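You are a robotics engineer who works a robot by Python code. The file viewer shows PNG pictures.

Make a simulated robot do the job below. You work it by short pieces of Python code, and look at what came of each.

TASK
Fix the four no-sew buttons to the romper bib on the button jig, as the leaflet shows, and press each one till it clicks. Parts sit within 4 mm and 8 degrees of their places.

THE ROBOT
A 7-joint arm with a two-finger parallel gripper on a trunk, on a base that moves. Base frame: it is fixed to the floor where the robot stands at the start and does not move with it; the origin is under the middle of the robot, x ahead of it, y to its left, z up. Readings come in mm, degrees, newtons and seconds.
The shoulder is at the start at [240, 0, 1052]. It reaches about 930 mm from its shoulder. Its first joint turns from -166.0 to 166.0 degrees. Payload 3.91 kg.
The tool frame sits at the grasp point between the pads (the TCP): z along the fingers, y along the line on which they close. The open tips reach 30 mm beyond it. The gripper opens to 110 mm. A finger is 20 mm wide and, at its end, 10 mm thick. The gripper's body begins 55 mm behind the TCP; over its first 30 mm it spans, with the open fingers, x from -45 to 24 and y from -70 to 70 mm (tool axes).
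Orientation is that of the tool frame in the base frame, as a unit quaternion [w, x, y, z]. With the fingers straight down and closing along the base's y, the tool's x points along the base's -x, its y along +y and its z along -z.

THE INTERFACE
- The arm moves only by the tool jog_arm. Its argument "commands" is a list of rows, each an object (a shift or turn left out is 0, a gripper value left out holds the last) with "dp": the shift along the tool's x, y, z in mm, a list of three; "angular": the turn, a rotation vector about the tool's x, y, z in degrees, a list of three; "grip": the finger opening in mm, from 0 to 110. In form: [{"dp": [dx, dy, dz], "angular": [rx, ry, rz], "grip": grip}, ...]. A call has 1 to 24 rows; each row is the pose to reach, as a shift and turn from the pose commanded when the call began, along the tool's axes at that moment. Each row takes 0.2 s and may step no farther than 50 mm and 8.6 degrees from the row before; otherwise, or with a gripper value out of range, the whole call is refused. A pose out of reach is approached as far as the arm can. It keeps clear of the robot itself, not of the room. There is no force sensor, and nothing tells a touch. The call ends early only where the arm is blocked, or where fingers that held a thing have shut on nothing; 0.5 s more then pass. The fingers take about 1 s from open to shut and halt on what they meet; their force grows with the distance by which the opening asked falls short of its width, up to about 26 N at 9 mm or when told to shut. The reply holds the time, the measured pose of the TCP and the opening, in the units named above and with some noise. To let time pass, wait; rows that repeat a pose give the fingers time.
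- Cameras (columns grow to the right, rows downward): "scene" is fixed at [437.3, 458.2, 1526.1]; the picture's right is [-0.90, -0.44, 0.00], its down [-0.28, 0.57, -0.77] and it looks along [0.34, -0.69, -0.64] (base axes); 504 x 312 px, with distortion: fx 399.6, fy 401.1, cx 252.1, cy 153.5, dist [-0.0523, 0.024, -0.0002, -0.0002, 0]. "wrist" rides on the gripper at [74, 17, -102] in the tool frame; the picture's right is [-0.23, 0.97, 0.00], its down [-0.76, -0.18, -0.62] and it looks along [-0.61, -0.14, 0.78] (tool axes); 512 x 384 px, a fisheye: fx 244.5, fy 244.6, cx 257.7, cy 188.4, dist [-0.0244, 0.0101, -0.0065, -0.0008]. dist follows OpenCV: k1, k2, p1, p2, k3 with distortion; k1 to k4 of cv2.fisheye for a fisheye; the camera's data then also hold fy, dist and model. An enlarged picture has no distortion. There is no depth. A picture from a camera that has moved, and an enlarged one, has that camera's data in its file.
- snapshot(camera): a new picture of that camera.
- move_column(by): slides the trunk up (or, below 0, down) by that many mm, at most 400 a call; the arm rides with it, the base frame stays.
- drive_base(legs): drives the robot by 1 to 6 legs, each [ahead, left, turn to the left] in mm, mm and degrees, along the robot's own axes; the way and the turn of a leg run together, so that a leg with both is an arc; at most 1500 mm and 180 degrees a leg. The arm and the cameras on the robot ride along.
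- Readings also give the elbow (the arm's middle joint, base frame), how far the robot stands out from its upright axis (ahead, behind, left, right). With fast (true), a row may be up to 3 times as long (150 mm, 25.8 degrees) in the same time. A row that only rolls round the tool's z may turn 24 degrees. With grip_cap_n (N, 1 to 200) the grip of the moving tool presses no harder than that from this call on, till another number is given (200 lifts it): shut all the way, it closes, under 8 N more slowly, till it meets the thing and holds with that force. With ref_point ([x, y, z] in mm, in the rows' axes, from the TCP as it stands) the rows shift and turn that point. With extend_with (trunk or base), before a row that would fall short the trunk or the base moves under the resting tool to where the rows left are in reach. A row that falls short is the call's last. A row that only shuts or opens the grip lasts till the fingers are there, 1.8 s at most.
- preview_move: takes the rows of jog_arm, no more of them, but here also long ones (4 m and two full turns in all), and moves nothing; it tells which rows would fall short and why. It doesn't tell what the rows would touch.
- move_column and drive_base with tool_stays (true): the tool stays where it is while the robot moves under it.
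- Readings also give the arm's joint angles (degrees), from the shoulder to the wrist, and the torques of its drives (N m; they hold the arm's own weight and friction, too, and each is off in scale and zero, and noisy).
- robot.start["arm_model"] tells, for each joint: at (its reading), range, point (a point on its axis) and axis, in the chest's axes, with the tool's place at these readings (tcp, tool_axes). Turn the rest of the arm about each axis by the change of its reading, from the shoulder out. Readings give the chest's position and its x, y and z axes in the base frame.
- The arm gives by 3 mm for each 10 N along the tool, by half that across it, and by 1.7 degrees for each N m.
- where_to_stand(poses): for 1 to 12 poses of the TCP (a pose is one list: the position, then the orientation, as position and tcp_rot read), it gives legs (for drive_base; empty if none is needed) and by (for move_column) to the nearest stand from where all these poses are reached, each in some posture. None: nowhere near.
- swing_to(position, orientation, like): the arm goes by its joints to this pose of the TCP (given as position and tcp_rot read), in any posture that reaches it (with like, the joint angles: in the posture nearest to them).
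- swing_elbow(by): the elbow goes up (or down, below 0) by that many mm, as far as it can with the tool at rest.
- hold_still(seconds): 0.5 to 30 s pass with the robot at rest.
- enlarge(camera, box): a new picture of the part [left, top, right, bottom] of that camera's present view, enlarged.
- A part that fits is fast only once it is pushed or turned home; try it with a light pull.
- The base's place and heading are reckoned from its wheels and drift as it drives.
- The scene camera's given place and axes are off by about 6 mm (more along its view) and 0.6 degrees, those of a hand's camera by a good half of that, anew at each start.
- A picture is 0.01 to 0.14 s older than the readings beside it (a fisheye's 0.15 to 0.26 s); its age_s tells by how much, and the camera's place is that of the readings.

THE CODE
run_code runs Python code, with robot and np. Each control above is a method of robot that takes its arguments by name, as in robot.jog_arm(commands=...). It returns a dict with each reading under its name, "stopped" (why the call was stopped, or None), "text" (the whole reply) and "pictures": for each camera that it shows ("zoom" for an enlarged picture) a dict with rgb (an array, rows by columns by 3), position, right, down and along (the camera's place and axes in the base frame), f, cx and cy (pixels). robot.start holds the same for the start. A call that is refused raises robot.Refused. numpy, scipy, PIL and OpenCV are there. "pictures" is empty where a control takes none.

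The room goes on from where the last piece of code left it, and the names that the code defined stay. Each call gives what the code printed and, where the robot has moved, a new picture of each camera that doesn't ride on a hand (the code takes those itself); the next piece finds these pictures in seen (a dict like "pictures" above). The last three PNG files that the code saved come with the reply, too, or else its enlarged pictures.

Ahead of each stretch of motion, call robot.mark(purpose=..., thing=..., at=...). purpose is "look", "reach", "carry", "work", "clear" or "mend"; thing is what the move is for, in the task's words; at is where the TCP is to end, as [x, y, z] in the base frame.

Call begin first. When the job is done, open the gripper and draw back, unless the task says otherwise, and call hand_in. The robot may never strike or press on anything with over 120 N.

Request:
begin()

```text
The code runs in /workdir/runs/start0.
clock: 0.0
position: [549.4, 86.3, 1194.8]
tcp_rot: [0.001, 0.001, 1.0, 0.001]
grip_width: 110.0
joint angles: [49.8, 115.9, -49.0, 109.7, -48.1, 114.1, -100.9]
joint torques: [1.26, 11.39, 6.1, -5.15, -0.06, -0.09, 0.03]
elbow: [464.2, -222.5, 1230.6]
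trunk travel left (down, up): [-567.0, 115.0]
robot x, y, heading: [-0.2, -0.5, -0.2]
stands out: [594.0, 340.0, 340.0, 340.0]
chest position: [139.3, 0.1, 1052.7]
chest axes: [[1.0, 0.0, 0.0], [0.0, 1.0, 0.0], [0.0, 0.0, 1.0]]
at 0 s; pictures: scene
```

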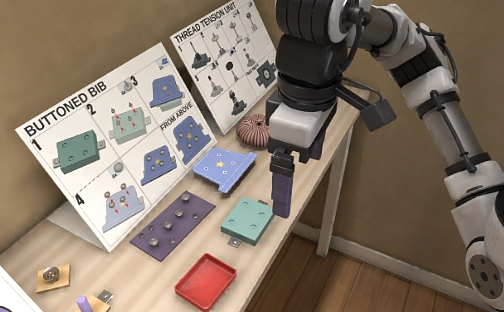

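```python
from PIL import Image
import json
print({k:(v if k not in('pictures',) else list(v.keys())) for k,v in robot.start.items()})
def save(p,name,scale=1):
    im=Image.fromarray(p['rgb'])
    if scale!=1: im=im.resize((int(im.width*scale),int(im.height*scale)),Image.LANCZOS)
    im.save(name)
r=robot.enlarge(camera='scene',box=[10,35,230,255]); z1=r['pictures']['zoom']; print({k:v for k,v in z1.items() if k!='rgb'}, z1['rgb'].shape)
save(z1,'a.png')
r=robot.enlarge(camera='scene',box=[115,135,290,312]); z2=r['pictures']['zoom']
save(z2,'b.png')
r=robot.snapshot(camera='wrist'); w0=r['pictures']['wrist']; print({k:v for k,v in w0.items() if k!='rgb'})
save(w0,'c.png',2)
```

```text
{'stopped': None, 'text': 'clock: 0.0\nposition: [549.4, 86.3, 1194.8]\ntcp_rot: [0.001, 0.001, 1.0, 0.001]\ngrip_width: 110.0\njoint angles: [49.8, 115.9, -49.0, 109.7, -48.1, 114.1, -100.9]\njoint torques: [1.26, 11.39, 6.1, -5.15, -0.06, -0.09, 0.03]\nelbow: [464.2, -222.5, 1230.6]\ntrunk travel left (down, up): [-567.0, 115.0]\nrobot x, y, heading: [-0.2, -0.5, -0.2]\nstands out: [594.0, 340.0, 340.0, 340.0]\nchest position: [139.3, 0.1, 1052.7]\nchest axes: [[1.0, 0.0, 0.0], [0.0, 1.0, 0.0], [0.0, 0.0, 1.0]]', 'clock': 0.0, 'position': [549.4, 86.3, 1194.8], 'tcp_rot': [0.001, 0.001, 1.0, 0.001], 'grip_width': 110.0, 'joint angles': [49.8, 115.9, -49.0, 109.7, -48.1, 114.1, -100.9], 'joint torques': [1.26, 11.39, 6.1, -5.15, -0.06, -0.09, 0.03], 'elbow': [464.2, -222.5, 1230.6], 'trunk travel left (down, up)': [-567.0, 115.0], 'robot x, y, heading': [-0.2, -0.5, -0.2], 'stands out': [594.0, 340.0, 340.0, 340.0], 'chest position': [139.3, 0.1, 1052.7], 'chest axes': [[1.0, 0.0, 0.0], [0.0, 1.0, 0.0], [0.0, 0.0, 1.0]], 'pictures': ['scene', 'wrist'], 'arm_model': {'at': [49.76, 115.88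, -49.01, 109.74, -48.07, 114.07, -100.85], 'range': [[-164.0, 164.0], [-66.0, 124.0], [-147.0, 147.0], [2.0, 147.0], [-164.0, 164.0], [-115.0, 115.0], [-172.0, 172.0]], 'point': [[100.0, 0.0, 100.0], [100.0, 0.0, 0.0], [162.8, -74.2, 47.1], [323.0, -222.3, 178.0], [366.8, -133.4, 246.5], [408.9, 86.1, 346.4], [408.9, 86.1, 276.4]], 'axis': [[0.0, 0.0, -1.0], [-0.7634, -0.6459, 0.0], [0.5811, -0.6868, 0.4365], [-0.7136, -0.1721, 0.6791], [0.172, 0.8966, 0.408], [-0.9821, 0.1885, -0.0002], [0.0003, 0.0002, -1.0]], 'slides': [False, False, False, False, False, False, False], 'tcp': [409.0, 86.1, 141.4], 'tool_axes': [[-1.0, 0.0002, -0.0003], [0.0002, 1.0, 0.0002], [0.0003, 0.0002, -1.0]]}}
{'position': array([ 437.3,  458.2, 1526.1]), 'right': array([-0.8984, -0.4392,  0.    ]), 'down': array([-0.2796,  0.5719, -0.7712]), 'along': array([ 0.3387, -0.6929, -0.6366]), 'f': 559.3, 'cx': 367.5, 'cy': 168.2, 'age_s': 0.032} (313, 504, 3)
{'position': array([ 475.8,  103.8, 1295.3]), 'right': array([ 2.286e-01,  9.735e-01, -4.000e-04]), 'down': array([ 0.7614, -0.1786,  0.6232]), 'along': array([ 0.6066, -0.1427, -0.7821]), 'f': 244.5, 'cx': 257.7, 'cy': 188.4, 'fy': 244.6, 'dist': array([-0.0244,  0.0101, -0.0065, -0.0008]), 'model': 'fisheye', 'age_s': 0.243}
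at 0 s; pictures: a.png, b.png, c.png
```

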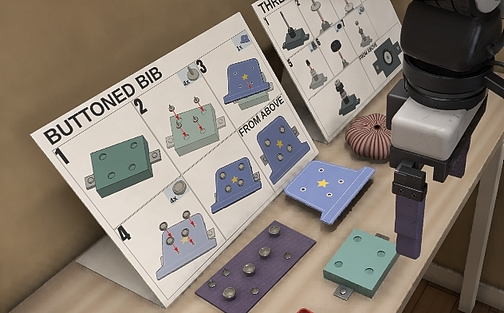

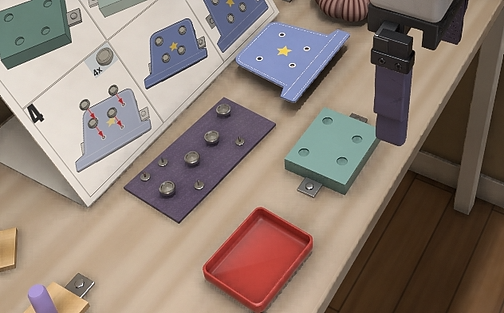

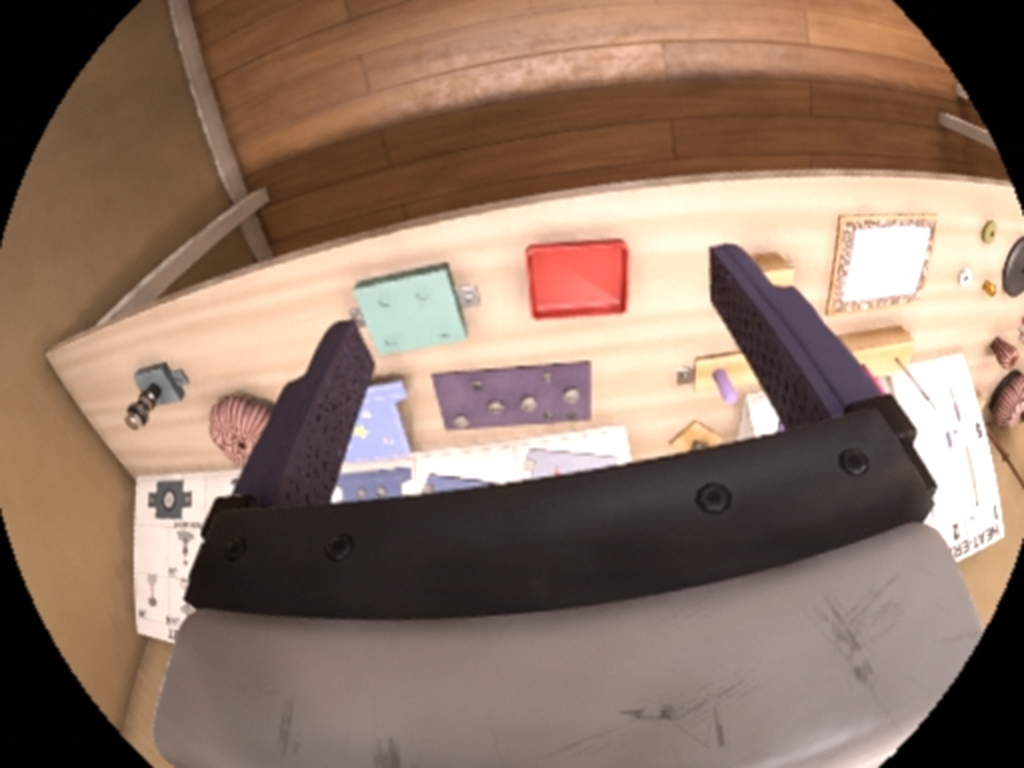

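```python
def zoom(cam,box,name=None,scale=2):
    r=robot.enlarge(camera=cam,box=box); z=r['pictures']['zoom']
    if name: save(z,name,scale)
    return z
zoom('scene',[85,68,175,158],'a.png')
zoom('scene',[135,50,220,170],'b.png')
zoom('scene',[70,140,190,240],'c.png')
```

```text
at 0 s; pictures: a.png, b.png, c.png
```

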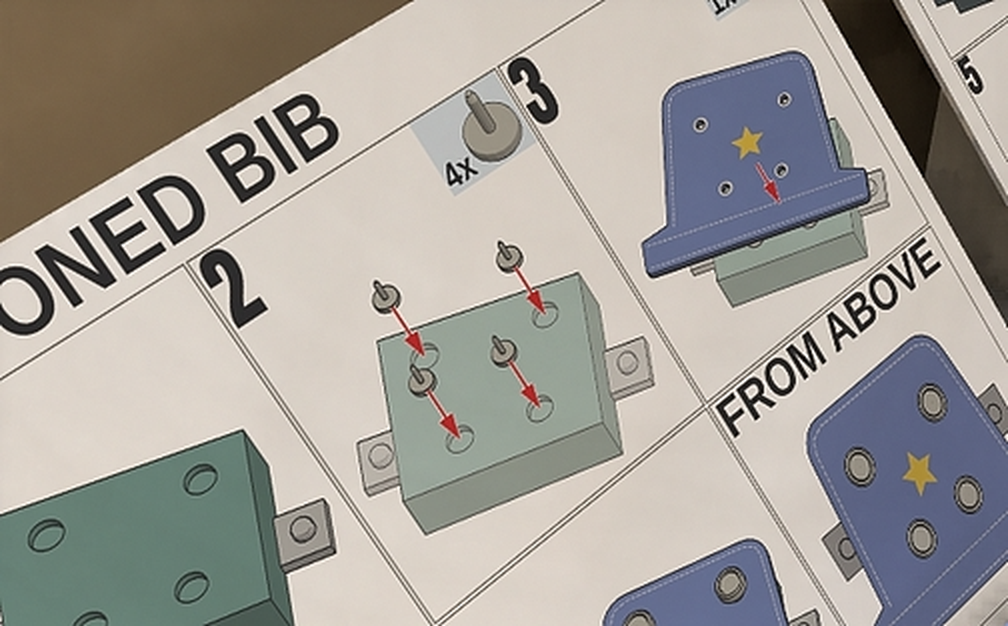

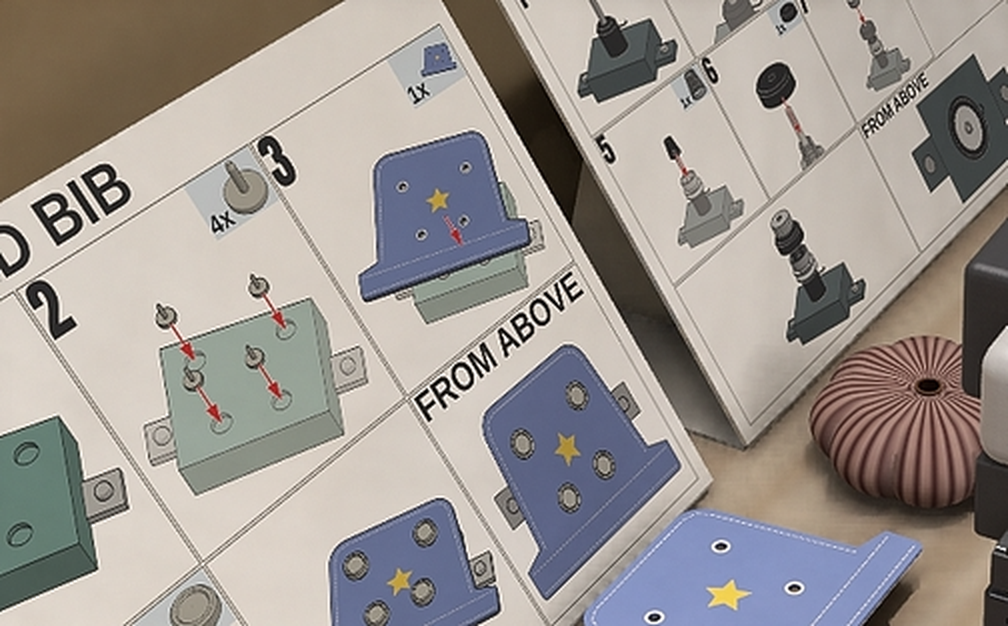

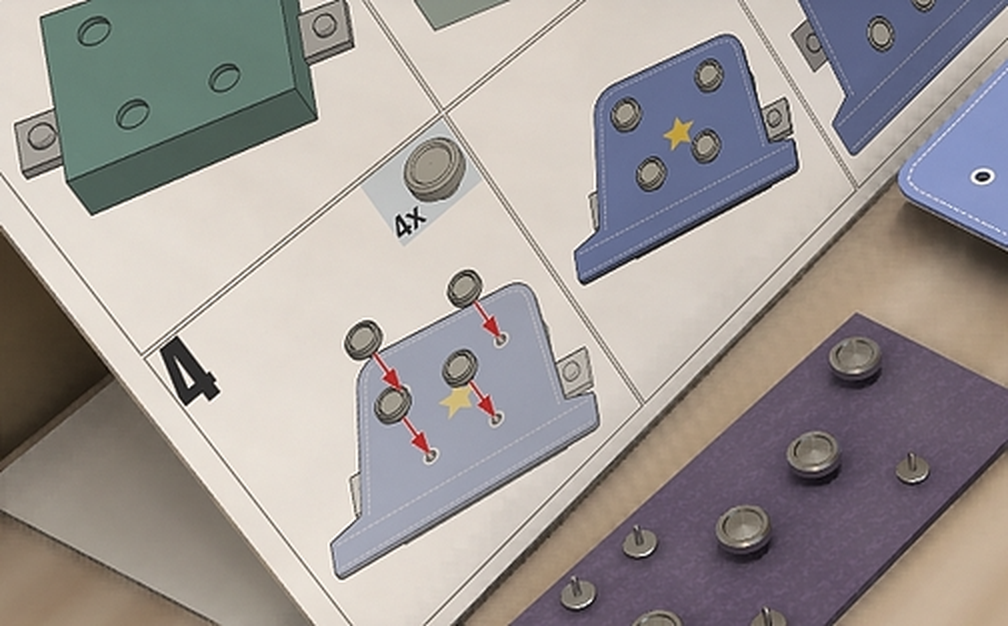

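```python
Zmat=zoom('scene',[128,190,218,262],'a.png')
Zjig=zoom('scene',[205,192,289,250],'b.png')
Zbib=zoom('scene',[183,142,267,196],'c.png')
for z in (Zmat,Zjig,Zbib): print({k:v for k,v in z.items() if k!='rgb'}, z['rgb'].shape)
```

```text
{'position': array([ 437.3,  458.2, 1526.1]), 'right': array([-0.8984, -0.4392,  0.    ]), 'down': array([-0.2796,  0.5719, -0.7712]), 'along': array([ 0.3387, -0.6929, -0.6366]), 'f': 1719.7, 'cx': 594.6, 'cy': -156.7, 'age_s': 0.032} (313, 504, 3)
{'position': array([ 437.3,  458.2, 1526.1]), 'right': array([-0.8984, -0.4392,  0.    ]), 'down': array([-0.2796,  0.5719, -0.7712]), 'along': array([ 0.3387, -0.6929, -0.6366]), 'f': 2150.3, 'cx': 279.4, 'cy': -206.7, 'age_s': 0.032} (313, 504, 3)
{'position': array([ 437.3,  458.2, 1526.1]), 'right': array([-0.8984, -0.4392,  0.    ]), 'down': array([-0.2796,  0.5719, -0.7712]), 'along': array([ 0.3387, -0.6929, -0.6366]), 'f': 2315.9, 'cx': 409.4, 'cy': 66.4, 'age_s': 0.032} (313, 504, 3)
at 0 s; pictures: a.png, b.png, c.png
```

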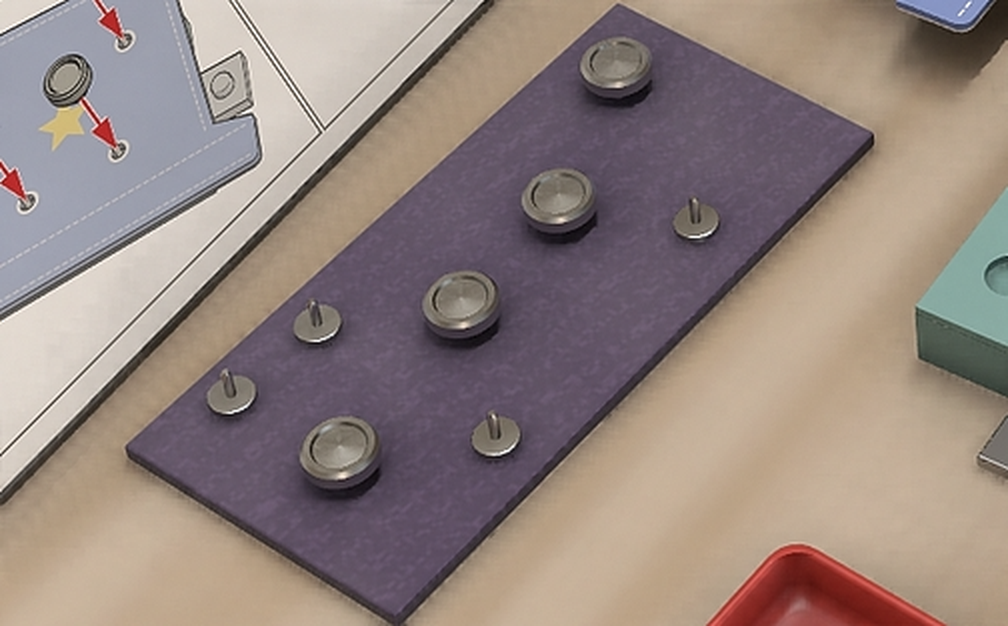

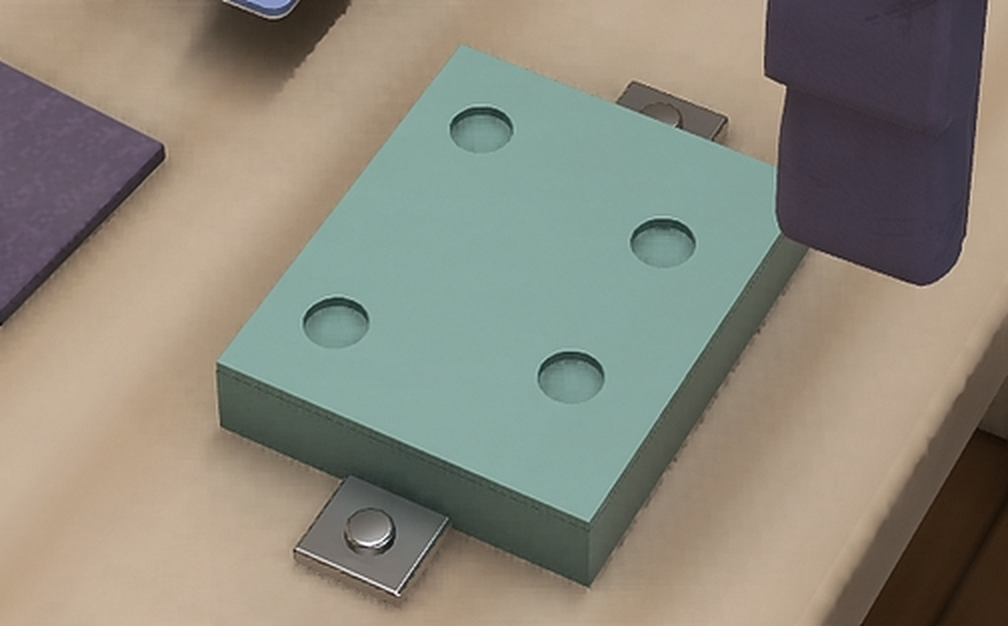

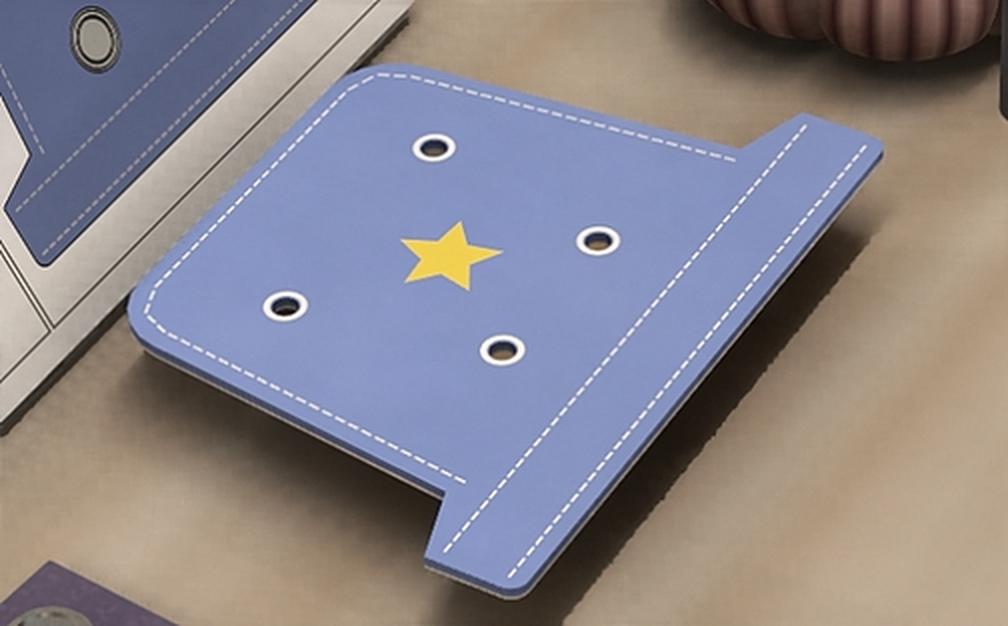

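```python
Wmat=zoom('wrist',[211,168,301,228],'a.png')
Wjig=zoom('wrist',[165,122,251,186],'b.png')
Wbib=zoom('wrist',[145,180,231,244],'c.png')
for z in (Wmat,Wjig,Wbib): print({k:v for k,v in z.items() if k!='rgb'}, z['rgb'].shape)
```

```text
{'position': array([ 475.8,  103.8, 1295.3]), 'right': array([ 2.286e-01,  9.735e-01, -4.000e-04]), 'down': array([ 0.7614, -0.1786,  0.6232]), 'along': array([ 0.6066, -0.1427, -0.7821]), 'f': 1360.3, 'cx': 265.5, 'cy': 200.8, 'age_s': 0.243} (512, 512, 3)
{'position': array([ 475.8,  103.8, 1295.3]), 'right': array([ 2.286e-01,  9.735e-01, -4.000e-04]), 'down': array([ 0.7614, -0.1786,  0.6232]), 'along': array([ 0.6066, -0.1427, -0.7821]), 'f': 1333.2, 'cx': 548.3, 'cy': 458.9, 'age_s': 0.243} (512, 512, 3)
{'position': array([ 475.8,  103.8, 1295.3]), 'right': array([ 2.286e-01,  9.735e-01, -4.000e-04]), 'down': array([ 0.7614, -0.1786,  0.6232]), 'along': array([ 0.6066, -0.1427, -0.7821]), 'f': 1280.3, 'cx': 652.6, 'cy': 118.6, 'age_s': 0.243} (512, 512, 3)
at 0 s; pictures: a.png, b.png, c.png
```

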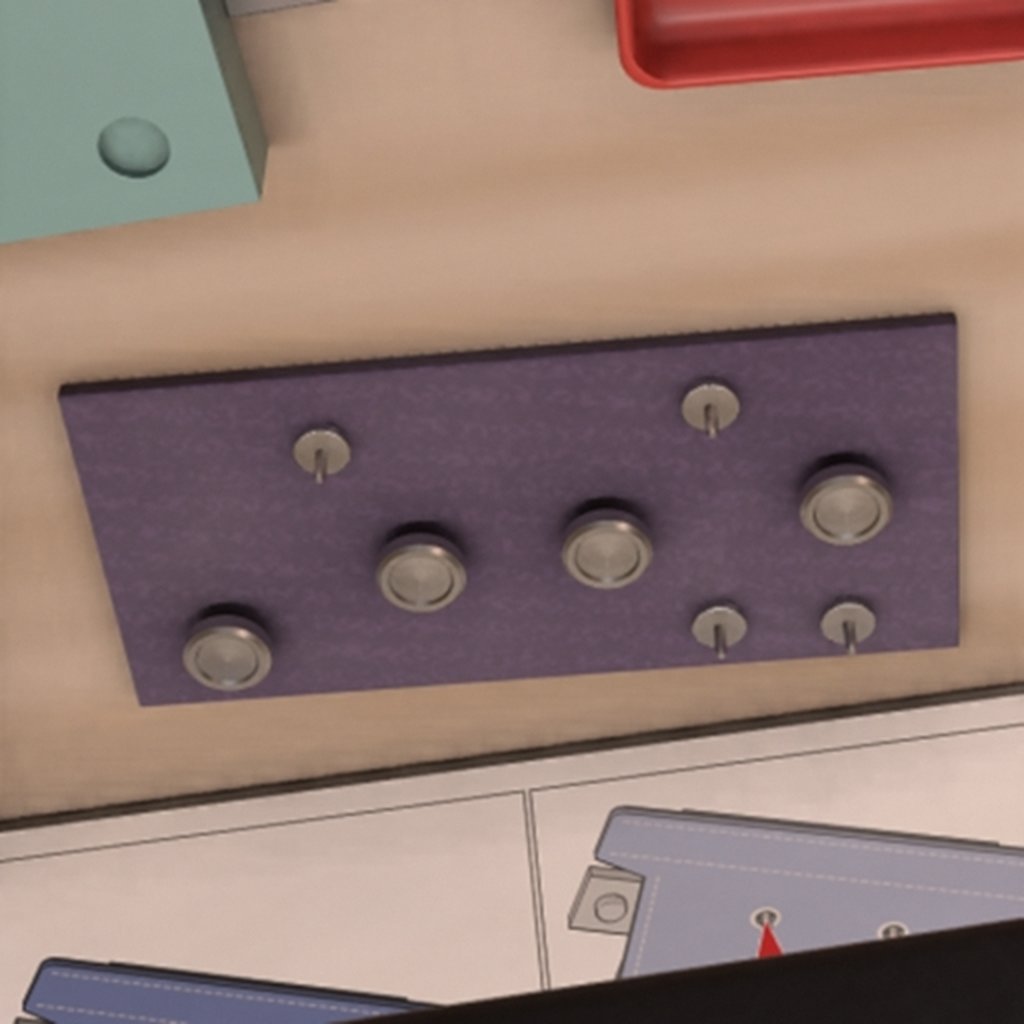

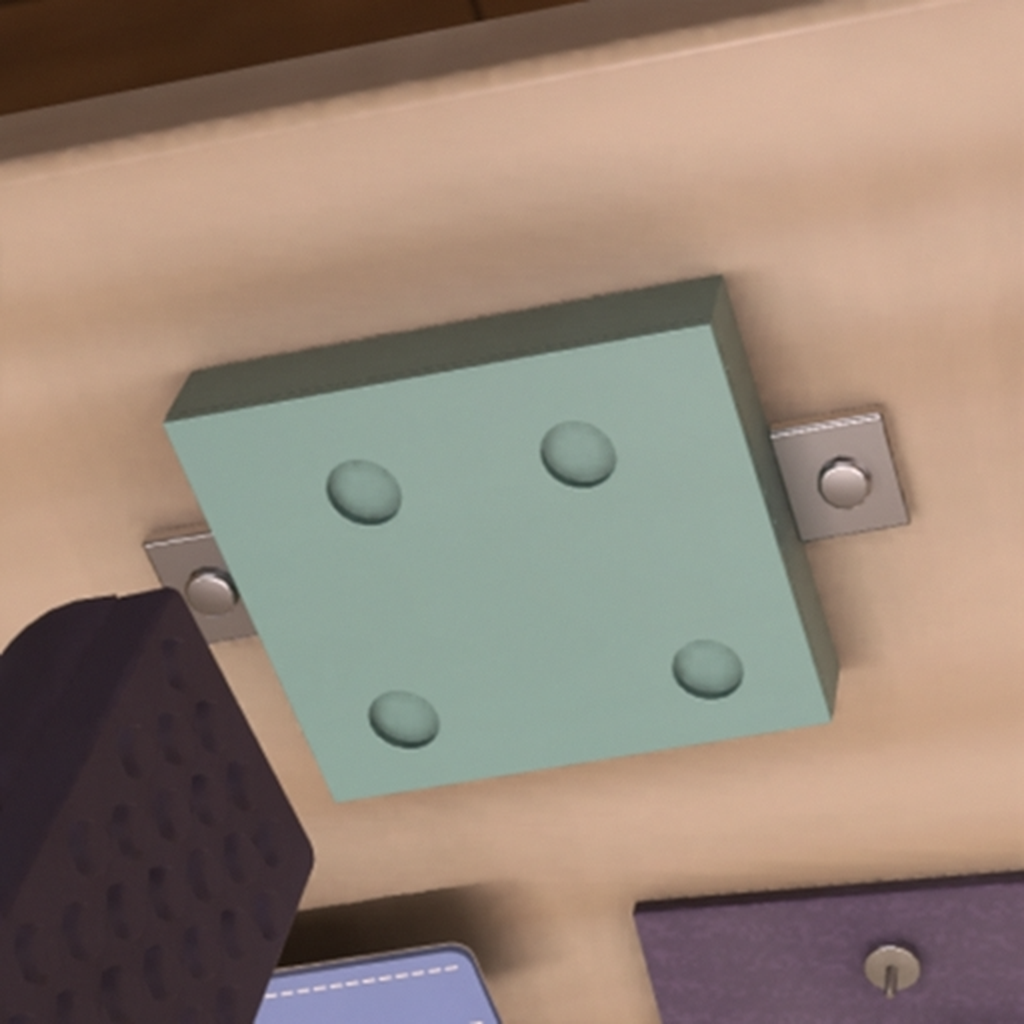

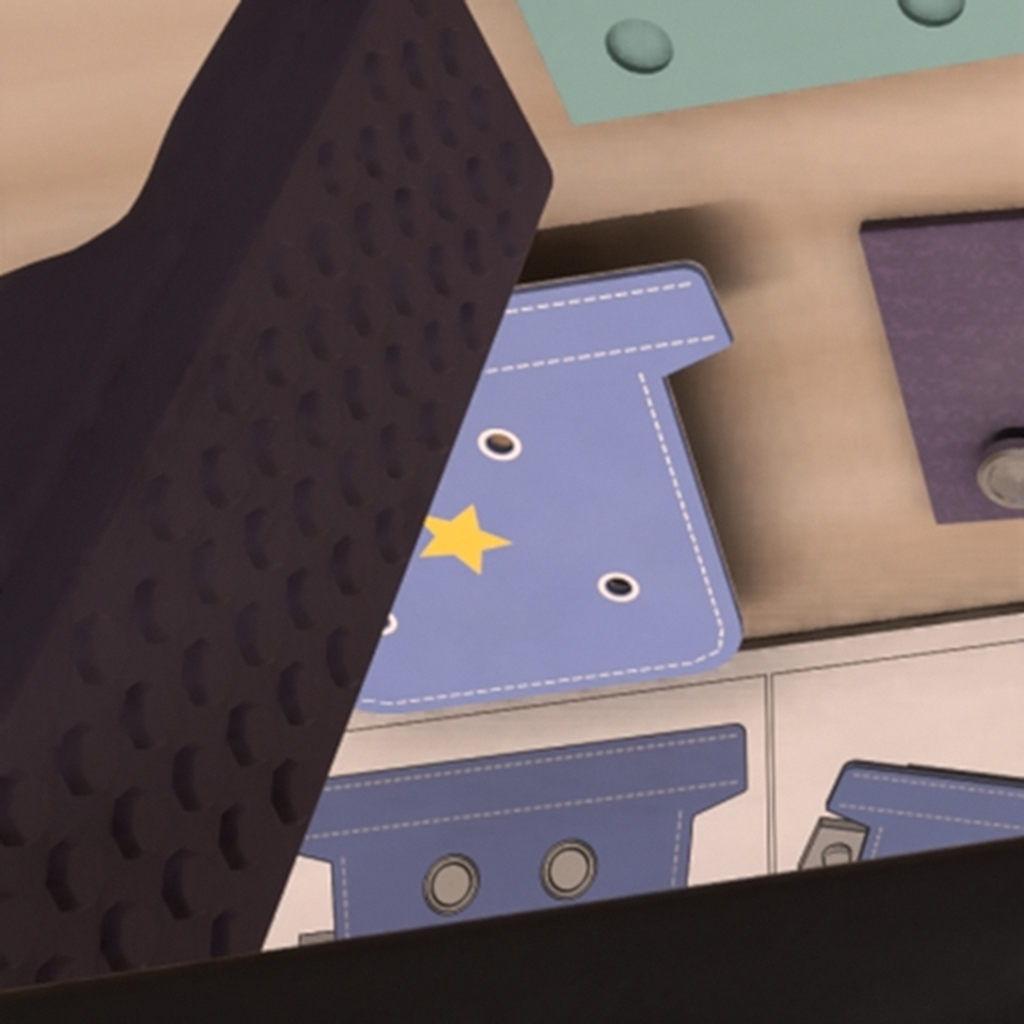

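```python
from scipy.spatial.transform import Rotation as Rot
from scipy.optimize import least_squares
import cv2
np.set_printoptions(precision=2,suppress=True,linewidth=160)
def ray(p,uv,s=2):
    u=(uv[0]+0.5)/s-0.5; v=(uv[1]+0.5)/s-0.5
    d=np.array(p['along'])+np.array(p['right'])*(u-p['cx'])/p['f']+np.array(p['down'])*(v-p['cy'])/p['f']
    return np.array(p['position'],float), d/np.linalg.norm(d)
def tri(rays):
    A=np.zeros((3,3));b=np.zeros(3)
    for o,d in rays:
        M=np.eye(3)-np.outer(d,d);A+=M;b+=M@o
    x=np.linalg.solve(A,b)
    return x,[np.linalg.norm(np.cross(x-o,d)) for o,d in rays]
def onz(p,uv,z,s=2):
    o,d=ray(p,uv,s); return o+d*(z-o[2])/d[2]
pairs={
'tA':(Zmat,(696,221),Wmat,(322,453)),
'tB':(Zmat,(495,436),Wmat,(711,408)),
'tC':(Zmat,(317,323),Wmat,(719,627)),
'tD':(Zmat,(231,394),Wmat,(849,623)),
'tAtip':(Zmat,(695,198),Wmat,(319,482)),
'tBtip':(Zmat,(492,411),Wmat,(713,437)),
'tCtip':(Zmat,(312,299),Wmat,(721,657)),
'tDtip':(Zmat,(226,369),Wmat,(852,652)),
'c1':(Zmat,(616,65),Wmat,(227,657)),
'c2':(Zmat,(558,196),Wmat,(421,577)),
'c3':(Zmat,(461,299),Wmat,(607,553)),
'c4':(Zmat,(340,448),Wmat,(846,509)),
'm1':(Zmat,(618,4),Wmat,(141,706)),
'm2':(Zmat,(874,133),Wmat,(60,397)),
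'm3':(Zmat,(398,617),Wmat,(957,324)),
'm4':(Zmat,(126,449),Wmat,(959,646)),
'p1':(Zjig,(481,129),Wjig,(404,719)),
'p2':(Zjig,(663,242),Wjig,(364,492)),
'p3':(Zjig,(571,377),Wjig,(579,454)),
'p4':(Zjig,(336,322),Wjig,(708,669)),
'j1':(Zjig,(462,44),Wjig,(337,801)),
'j3':(Zjig,(590,521),Wjig,(710,324)),
'j4':(Zjig,(216,362),Wjig,(831,721)),
'j3b':(Zjig,(589,587),Wjig,(722,275)),
'j4b':(Zjig,(220,427),Wjig,(839,668)),
'b3':(Zbib,(502,350),Wbib,(499,444)),
'b4':(Zbib,(285,306),Wbib,(618,587)),
'bs':(Zbib,(425,558),Wbib,(732,342)),
}
P0={}
for k,(a,ua,b,ub) in pairs.items():
    x,e=tri([ray(a,ua),ray(b,ub)]);P0[k]=x;print(k,x,np.round(e,2))
```

```text
tA [812.77 -19.4  861.27] [2.43 2.43]
tB [818.56  60.99 862.52] [2.28 2.28]
tC [878.24  51.43 862.94] [2.44 2.44]
tD [882.91  79.05 863.61] [2.39 2.39]
tAtip [811.93 -19.08 871.14] [2.74 2.74]
tBtip [817.86  61.04 872.54] [2.37 2.37]
tCtip [877.88  51.46 872.44] [2.59 2.59]
tDtip [882.38  78.91 873.16] [2.38 2.38]
c1 [858.62 -53.28 866.85] [2.78 2.78]
c2 [845.29  -6.53 867.71] [2.38 2.38]
c3 [847.01  33.17 868.55] [2.26 2.26]
c4 [845.95  83.76 868.9 ] [2.36 2.36]
m1 [876.25 -79.57 858.58] [2.79 2.79]
m2 [788.81 -68.43 858.08] [2.37 2.37]
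m3 [809.9  112.51 860.72] [2.45 2.45]
m4 [897.6  101.42 860.54] [2.83 2.83]
p1 [725.22 -91.29 870.09] [1.99 1.99]
p2 [678.15 -80.08 868.93] [1.63 1.63]
p3 [678.98 -39.03 870.47] [1.63 1.63]
p4 [726.58 -30.34 872.04] [1.89 1.89]
j1 [ 739.69 -110.95  871.01] [2.16 2.16]
j3 [659.94  -8.1  871.52] [1.52 1.52]
j4 [743.01 -11.08 872.11] [2.05 2.05]
j3b [660.34  -8.49 850.84] [1.62 1.62]
j4b [743.58 -11.24 852.23] [2.34 2.34]
b3 [ 814.11 -159.51  876.03] [2.75 2.75]
b4 [ 861.11 -150.24  877.73] [2.98 2.98]
bs [797.7  -98.28 876.24] [2.5 2.5]
at 0 s; pictures: none, as the robot has not moved
```

```python
zb=877
for k,uv in dict(h1=(433,147),h2=(598,240),h3=(502,350),h4=(285,306),w1=(803,113),w2=(885,143),w3=(517,594),w4=(425,558),n1=(738,149),n2=(444,491),t1=(345,75),t2=(133,292),s1=(420,67),s2=(145,344),star=(452,256)).items():
    print(k,onz(Zbib,uv,zb))
print('tack dia',np.linalg.norm(onz(Wmat,(682,408),862)-onz(Wmat,(740,408),862)))
print('cap dia',np.linalg.norm(onz(Wmat,(561,550),867)-onz(Wmat,(654,550),867)))
print('pocket dia',np.linalg.norm(onz(Wjig,(541,452),871)-onz(Wjig,(617,456),871)))
zoom('scene',[160,228,178,244],'a.png');zoom('scene',[146,232,164,250],'b.png');zoom('scene',[190,165,240,200],'c.png')
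```

```text
h1 [ 856.7  -206.85  877.  ]
h2 [ 809.46 -195.24  877.  ]
h3 [ 810.89 -155.56  877.  ]
h4 [ 858.66 -147.54  877.  ]
w1 [ 788.99 -253.06  877.  ]
w2 [ 768.22 -251.64  877.  ]
w3 [773.56 -94.48 877.  ]
w4 [794.78 -95.24 877.  ]
n1 [ 796.29 -235.62  877.  ]
n2 [ 800.85 -113.5   877.  ]
t1 [ 886.9  -220.13  877.  ]
t2 [ 889.83 -137.26  877.  ]
s1 [ 873.26 -229.98  877.  ]
s2 [ 878.71 -124.47  877.  ]
star [ 834.98 -176.96  877.  ]
tack dia 11.830494703047776
cap dia 19.566579990658642
pocket dia 13.507667216329411
at 0 s; pictures: a.png, b.png, c.png
```

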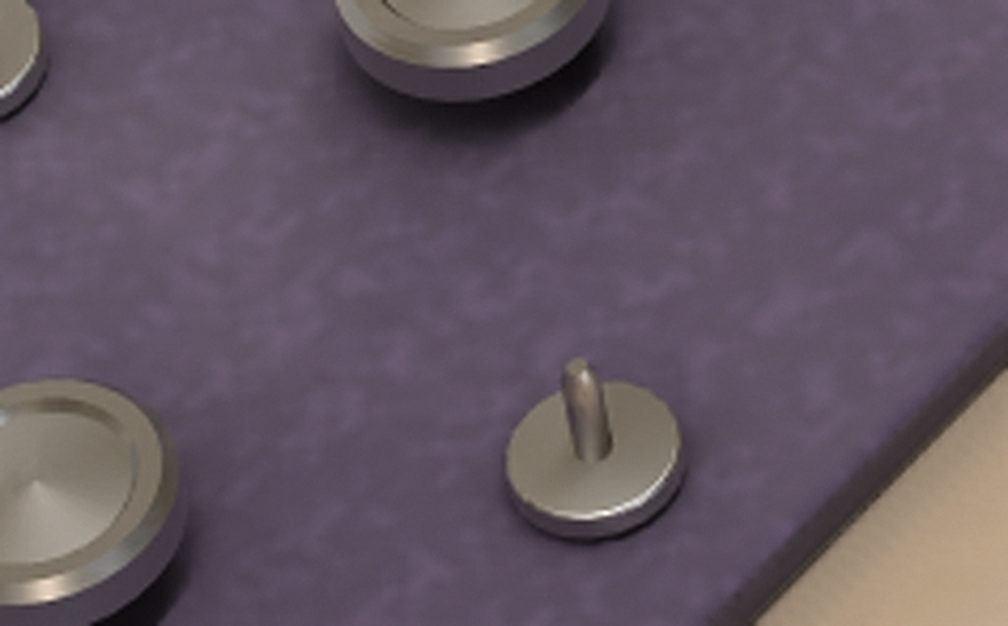

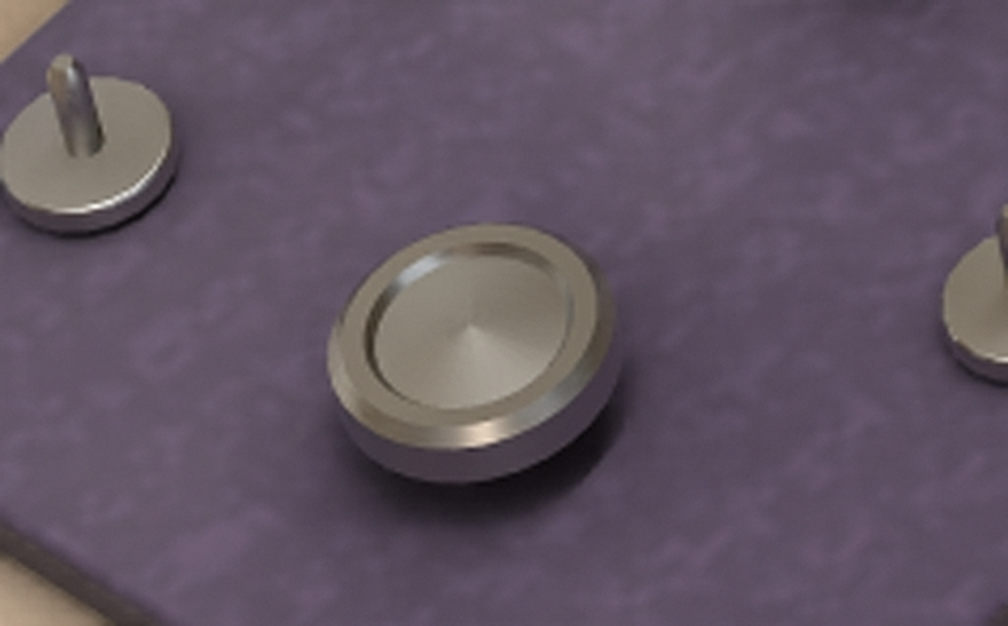

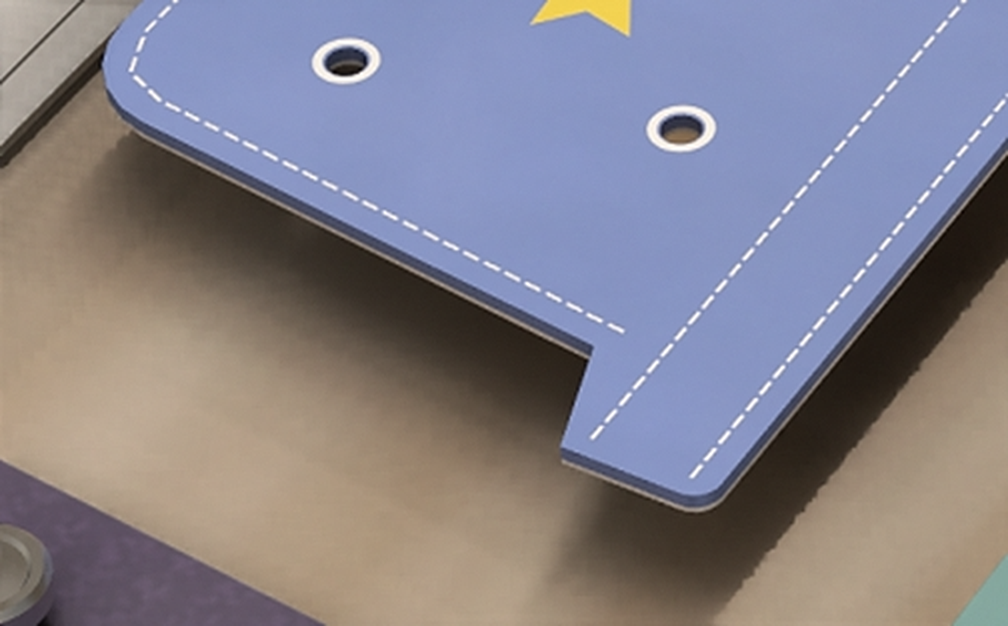

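```python
for i in range(4):
    r=robot.snapshot(camera='wrist'); print({k:v for k,v in r.items() if k not in('pictures','text')}, r['pictures']['wrist']['position'], r['pictures']['wrist']['along'])
print(r['text'])
FL0=zoom('wrist',[140,145,204,209],'a.png')
FR0=zoom('wrist',[335,110,399,174],'b.png')
SF0=zoom('scene',[255,140,335,225],'c.png')
```

```text
{'stopped': None, 'taken': ''} [ 475.8  103.8 1295.3] [ 0.61 -0.14 -0.78]
{'stopped': None, 'taken': ''} [ 475.8  103.8 1295.3] [ 0.61 -0.14 -0.78]
{'stopped': None, 'taken': ''} [ 475.8  103.8 1295.3] [ 0.61 -0.14 -0.78]
{'stopped': None, 'taken': ''} [ 475.8  103.8 1295.3] [ 0.61 -0.14 -0.78]
taken
at 0 s; pictures: a.png, b.png, c.png
```

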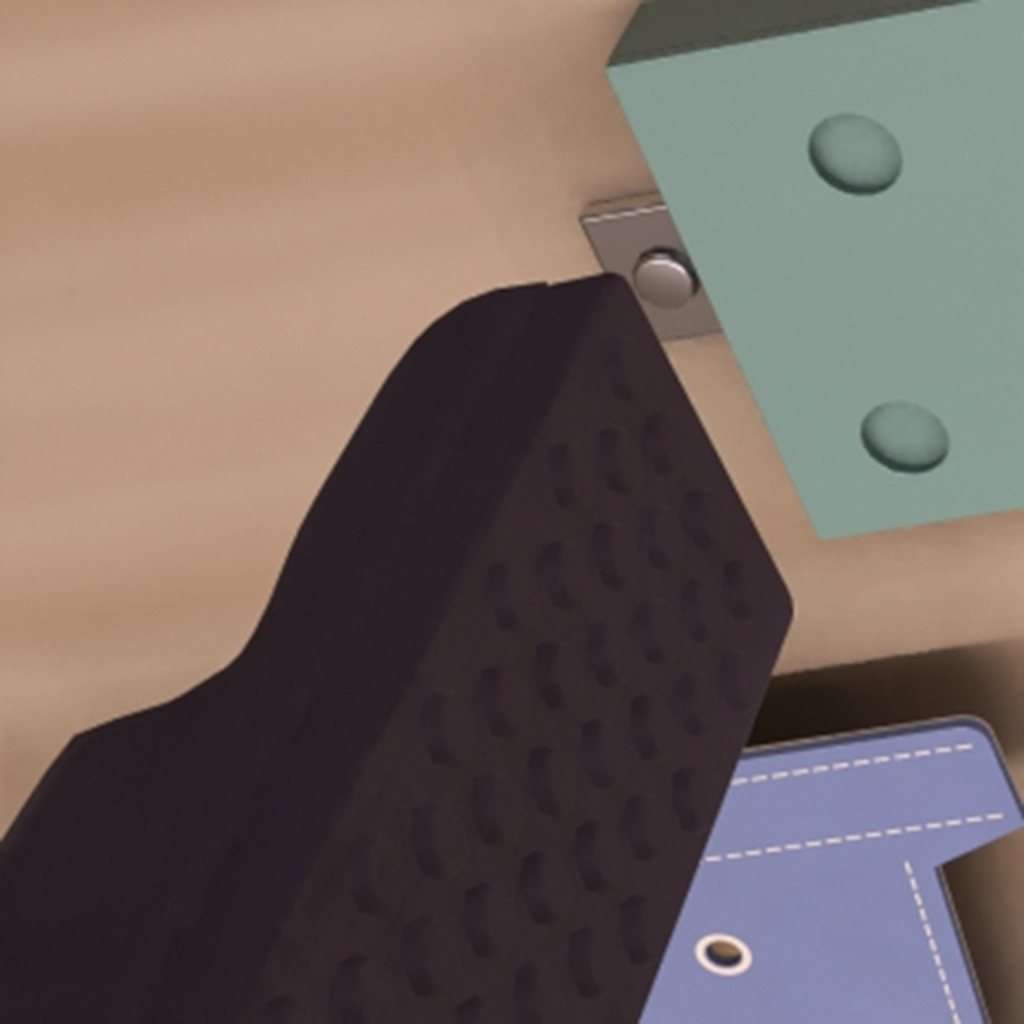

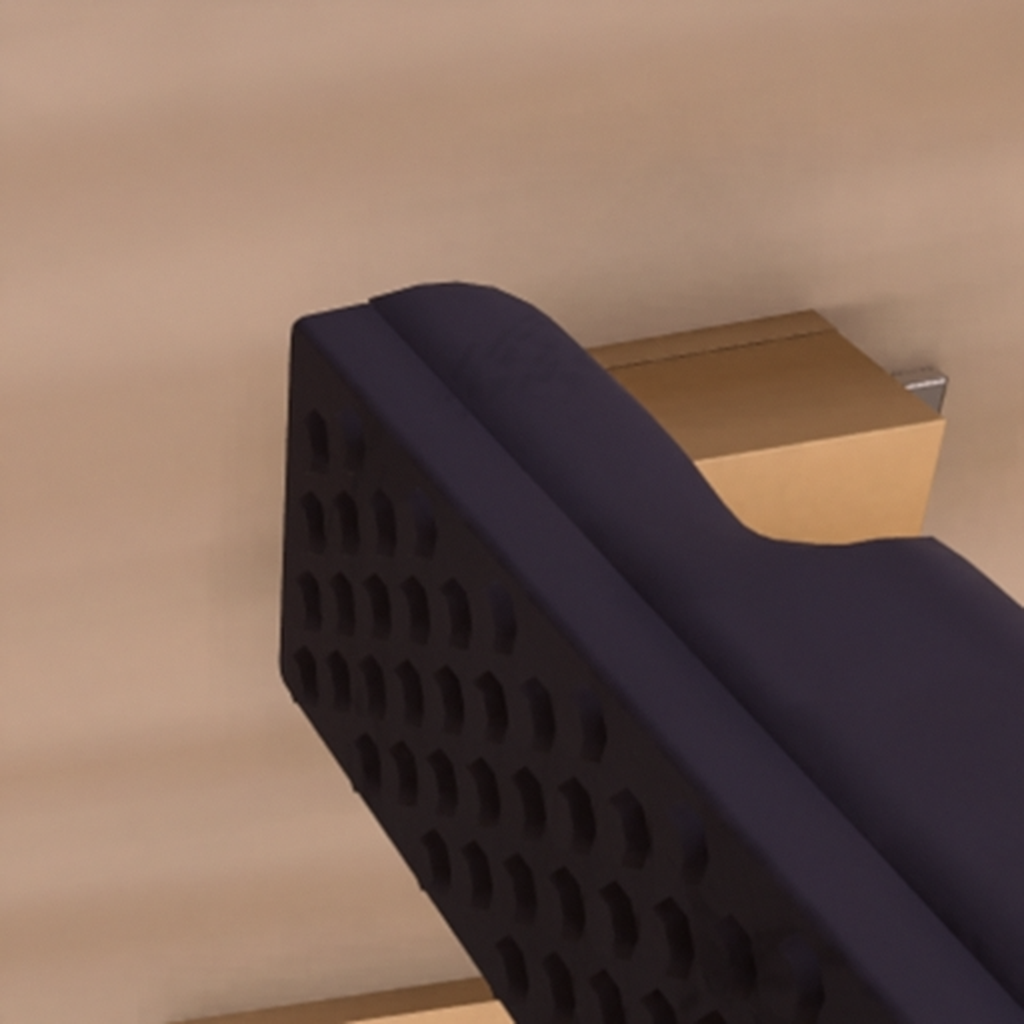

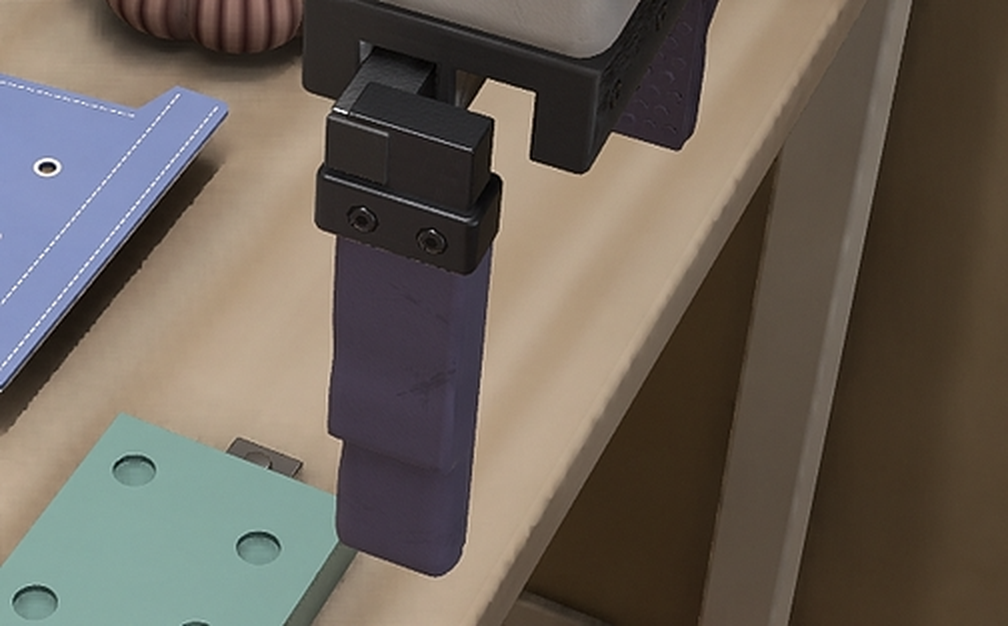

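```python
def camRT(p):
    R=np.array([p['right'],p['down'],p['along']],float).T
    U,S,Vt=np.linalg.svd(R); return U@Vt,np.array(p['position'],float)
def q2R(q): return Rot.from_quat([q[1],q[2],q[3],q[0]]).as_matrix()
Rc,tc=camRT(w0); Rt=q2R(robot.start['tcp_rot']); pt=np.array(robot.start['position'])
np.set_printoptions(precision=4)
print(Rt.T@Rc, Rt.T@(tc-pt))
np.set_printoptions(precision=2)
for p,uv in ((FL0,(620,268)),(FL0,(797,607)),(FR0,(293,318)),(FR0,(279,675))):
    o,d=ray(p,uv); o=Rt.T@(o-pt); d=Rt.T@d
    print(o+d*(30-o[2])/d[2])
# leaflet
print('leaf tab',tri([ray(Zmat,(223,85)),ray(Wmat,(611,908))]))
print('leaf hole',tri([ray(Zmat,(118,151)),ray(Wmat,(766,918))]))
print('leaf corner',tri([ray(Zmat,(321,131)),ray(Wmat,(531,790))]))
print('leaf bottom',onz(Wmat,(0,832),858),onz(Wmat,(1020,695),860),onz(Wbib,(745,648),857))
RD=np.diag([-1.,1,-1])
def prev(pts):
    rows=[dict(dp=list(RD.T@(np.array(p)-pt))) for p in pts]
    print(robot.preview_move(commands=rows)['text'])
prev([[700,30,1060],[812,-19,940],[812,-19,892],[725,-91,930],[678,-80,905],[883,79,892],[875,-177,895],[744,-60,895]])
```

```text
[[-0.2267 -0.763  -0.6053]
 [ 0.974  -0.1758 -0.1431]
 [ 0.0028 -0.622   0.783 ]] [  73.4339   17.5541 -100.612 ]
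[  7.96 -51.91  30.  ]
[-12.01 -51.87  30.  ]
[ 8.19 61.97 30.  ]
[-11.54  61.93  30.  ]
leaf tab (array([928.2 ,  16.32, 892.61]), [np.float64(2.8310834101032882), np.float64(2.8310834101032736)])
leaf hole (array([932.83,  49.81, 898.27]), [np.float64(2.7429629765406016), np.float64(2.7429629765404124)])
leaf corner (array([913.72,   1.39, 867.59]), [np.float64(2.5094168360777074), np.float64(2.50941683607759)])
leaf bottom [ 912.27 -127.22  858.  ] [919.95 111.63 860.  ] [ 911.78 -143.24  857.  ]
every row is in reach
at 0 s; pictures: scene
```

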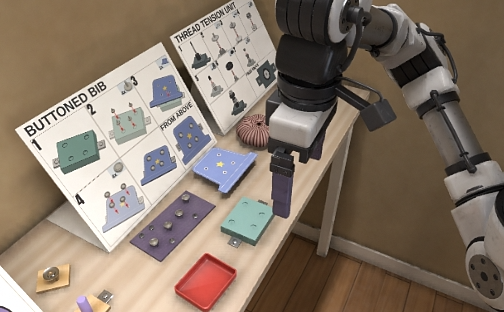

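```python
Rt0=np.array(robot.start['arm_model']['tool_axes']).T
U,S,Vt=np.linalg.svd(Rt0);Rt0=U@Vt
pt0=np.array([549.0,86.1,1193.4])
Rm=Rt0.T@Rc; tm=Rt0.T@(tc-pt0); print(tm)
def toolpose(p):
    R,t=camRT(p); Rt=R@Rm.T; return Rt,t-Rt@tm
cmd={'p':pt0.copy(),'R':RD.copy()}
def Rz(a): return Rot.from_euler('z',a,degrees=True).as_matrix()
def send(poses,**kw):
    # poses: list of (p,R,grip)
    rows=[]
    for p,R,g in poses:
        row=dict(dp=[float(v) for v in cmd['R'].T@(np.array(p)-cmd['p'])],angular=[float(v) for v in Rot.from_matrix(cmd['R'].T@R).as_rotvec(degrees=True)])
        if g is not None: row['grip']=float(g)
        rows.append(row)
    r=robot.jog_arm(commands=rows,**kw)
    cmd['p']=np.array(poses[-1][0],float);cmd['R']=poses[-1][1]
    print('t',r['clock'],'stopped',r['stopped'],'cmd',cmd['p'],'read',r['position'],'grip',r['grip_width'],'q',r['joint angles'],'tau',r['joint torques'])
    if r['stopped']: print(r['text'])
    return r
def path(way,R=None,grip=None,step=35,nmin=2):
    # smooth path through waypoints (Bezier control points), eased in and out
    P=np.array([cmd['p']]+[np.array(w,float) for w in way]); n=len(P)-1
    from math import comb
    s=np.linspace(0,1,400)
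    C=sum(comb(n,i)*(s**i*(1-s)**(n-i))[:,None]*P[i] for i in range(n+1))
    L=np.r_[0,np.cumsum(np.linalg.norm(np.diff(C,axis=0),axis=1))]+s*1e-9
    N=max(nmin,int(np.ceil(L[-1]*1.5/step)))
    R=cmd['R'] if R is None else R
    rv=Rot.from_matrix(cmd['R'].T@R).as_rotvec()
    out=[]
    for k in range(1,N+1):
        u=k/N;u=3*u*u-2*u**3
        p=np.array([np.interp(u*L[-1],L,C[:,j]) for j in range(3)])
        out.append((p,cmd['R']@Rot.from_rotvec(rv*u).as_matrix(),grip))
    return out
def now():
    p=robot.snapshot(camera='wrist')['pictures']['wrist']; R,t=toolpose(p)
    print('tool',t,'err',t-cmd['p'],'rot err',Rot.from_matrix(R@cmd['R'].T).as_rotvec(degrees=True),'age',p['age_s'])
    return p
robot.mark(purpose='reach',thing='first button tack',at=[812,-19,893])
r=send(path([[700,10,1030]],grip=18,step=48))
print(r['pictures'].keys())
w1=now(); save(w1,'a.png',2)
```

```text
[  73.17   17.71 -101.92]
t 2.0 stopped None cmd [ 700.   10. 1030.] read [700.1, 11.1, 1029.3] grip 17.8 q [53.8, 104.7, -74.1, 105.0, -71.2, 100.8, -125.0] tau [0.5, 14.93, 8.67, -2.73, -0.13, -0.13, 0.09]
dict_keys([])
tool [ 702.14    9.94 1028.43] err [ 2.14 -0.06 -1.57] rot err [ 0.24 -0.09  0.02] age 0.248
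at 2 s; pictures: scene, a.png
```

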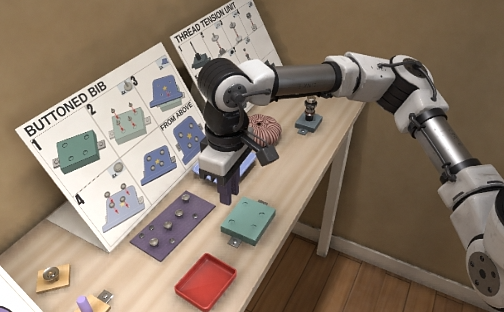

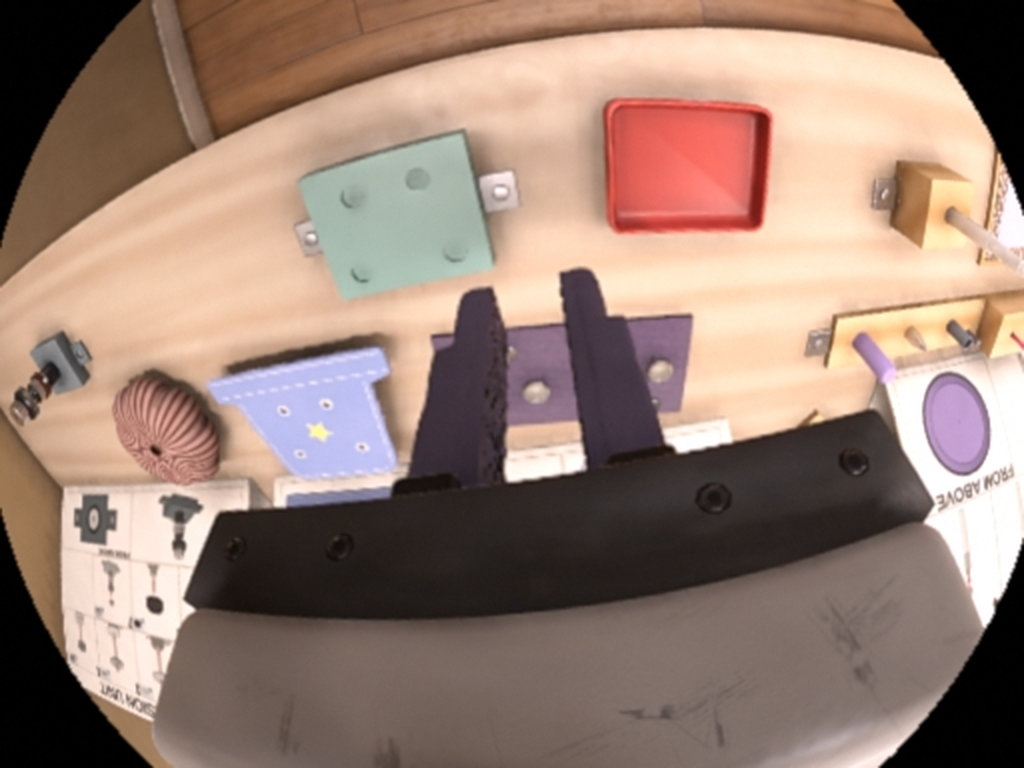

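```python
w1=now()
J1=zoom('wrist',[140,52,262,160],'a.png')
B1=zoom('wrist',[100,160,206,250],'b.png')
F1=zoom('wrist',[205,120,305,220],'c.png')
M1=zoom('wrist',[290,140,360,215])
SF1=zoom('scene',[200,160,270,215])
for z in (J1,B1,F1): print({k:v for k,v in z.items() if k!='rgb'}, z['rgb'].shape)
```

```text
tool [ 702.14    9.94 1028.43] err [ 2.14 -0.06 -1.57] rot err [ 0.24 -0.09  0.02] age 0.248
{'position': array([ 628.8,   27.2, 1130.3]), 'right': array([0.23, 0.97, 0.  ]), 'down': array([ 0.76, -0.18,  0.62]), 'along': array([ 0.61, -0.14, -0.78]), 'f': 822.4, 'cx': 495.6, 'cy': 591.0, 'age_s': 0.248} (512, 512, 3)
{'position': array([ 628.8,   27.2, 1130.3]), 'right': array([0.23, 0.97, 0.  ]), 'down': array([ 0.76, -0.18,  0.62]), 'along': array([ 0.61, -0.14, -0.78]), 'f': 899.9, 'cx': 705.3, 'cy': 180.0, 'age_s': 0.248} (512, 512, 3)
{'position': array([ 628.8,   27.2, 1130.3]), 'right': array([0.23, 0.97, 0.  ]), 'down': array([ 0.76, -0.18,  0.62]), 'along': array([ 0.61, -0.14, -0.78]), 'f': 1196.8, 'cx': 270.3, 'cy': 351.8, 'age_s': 0.248} (512, 512, 3)
at 2 s; pictures: a.png, b.png, c.png
```

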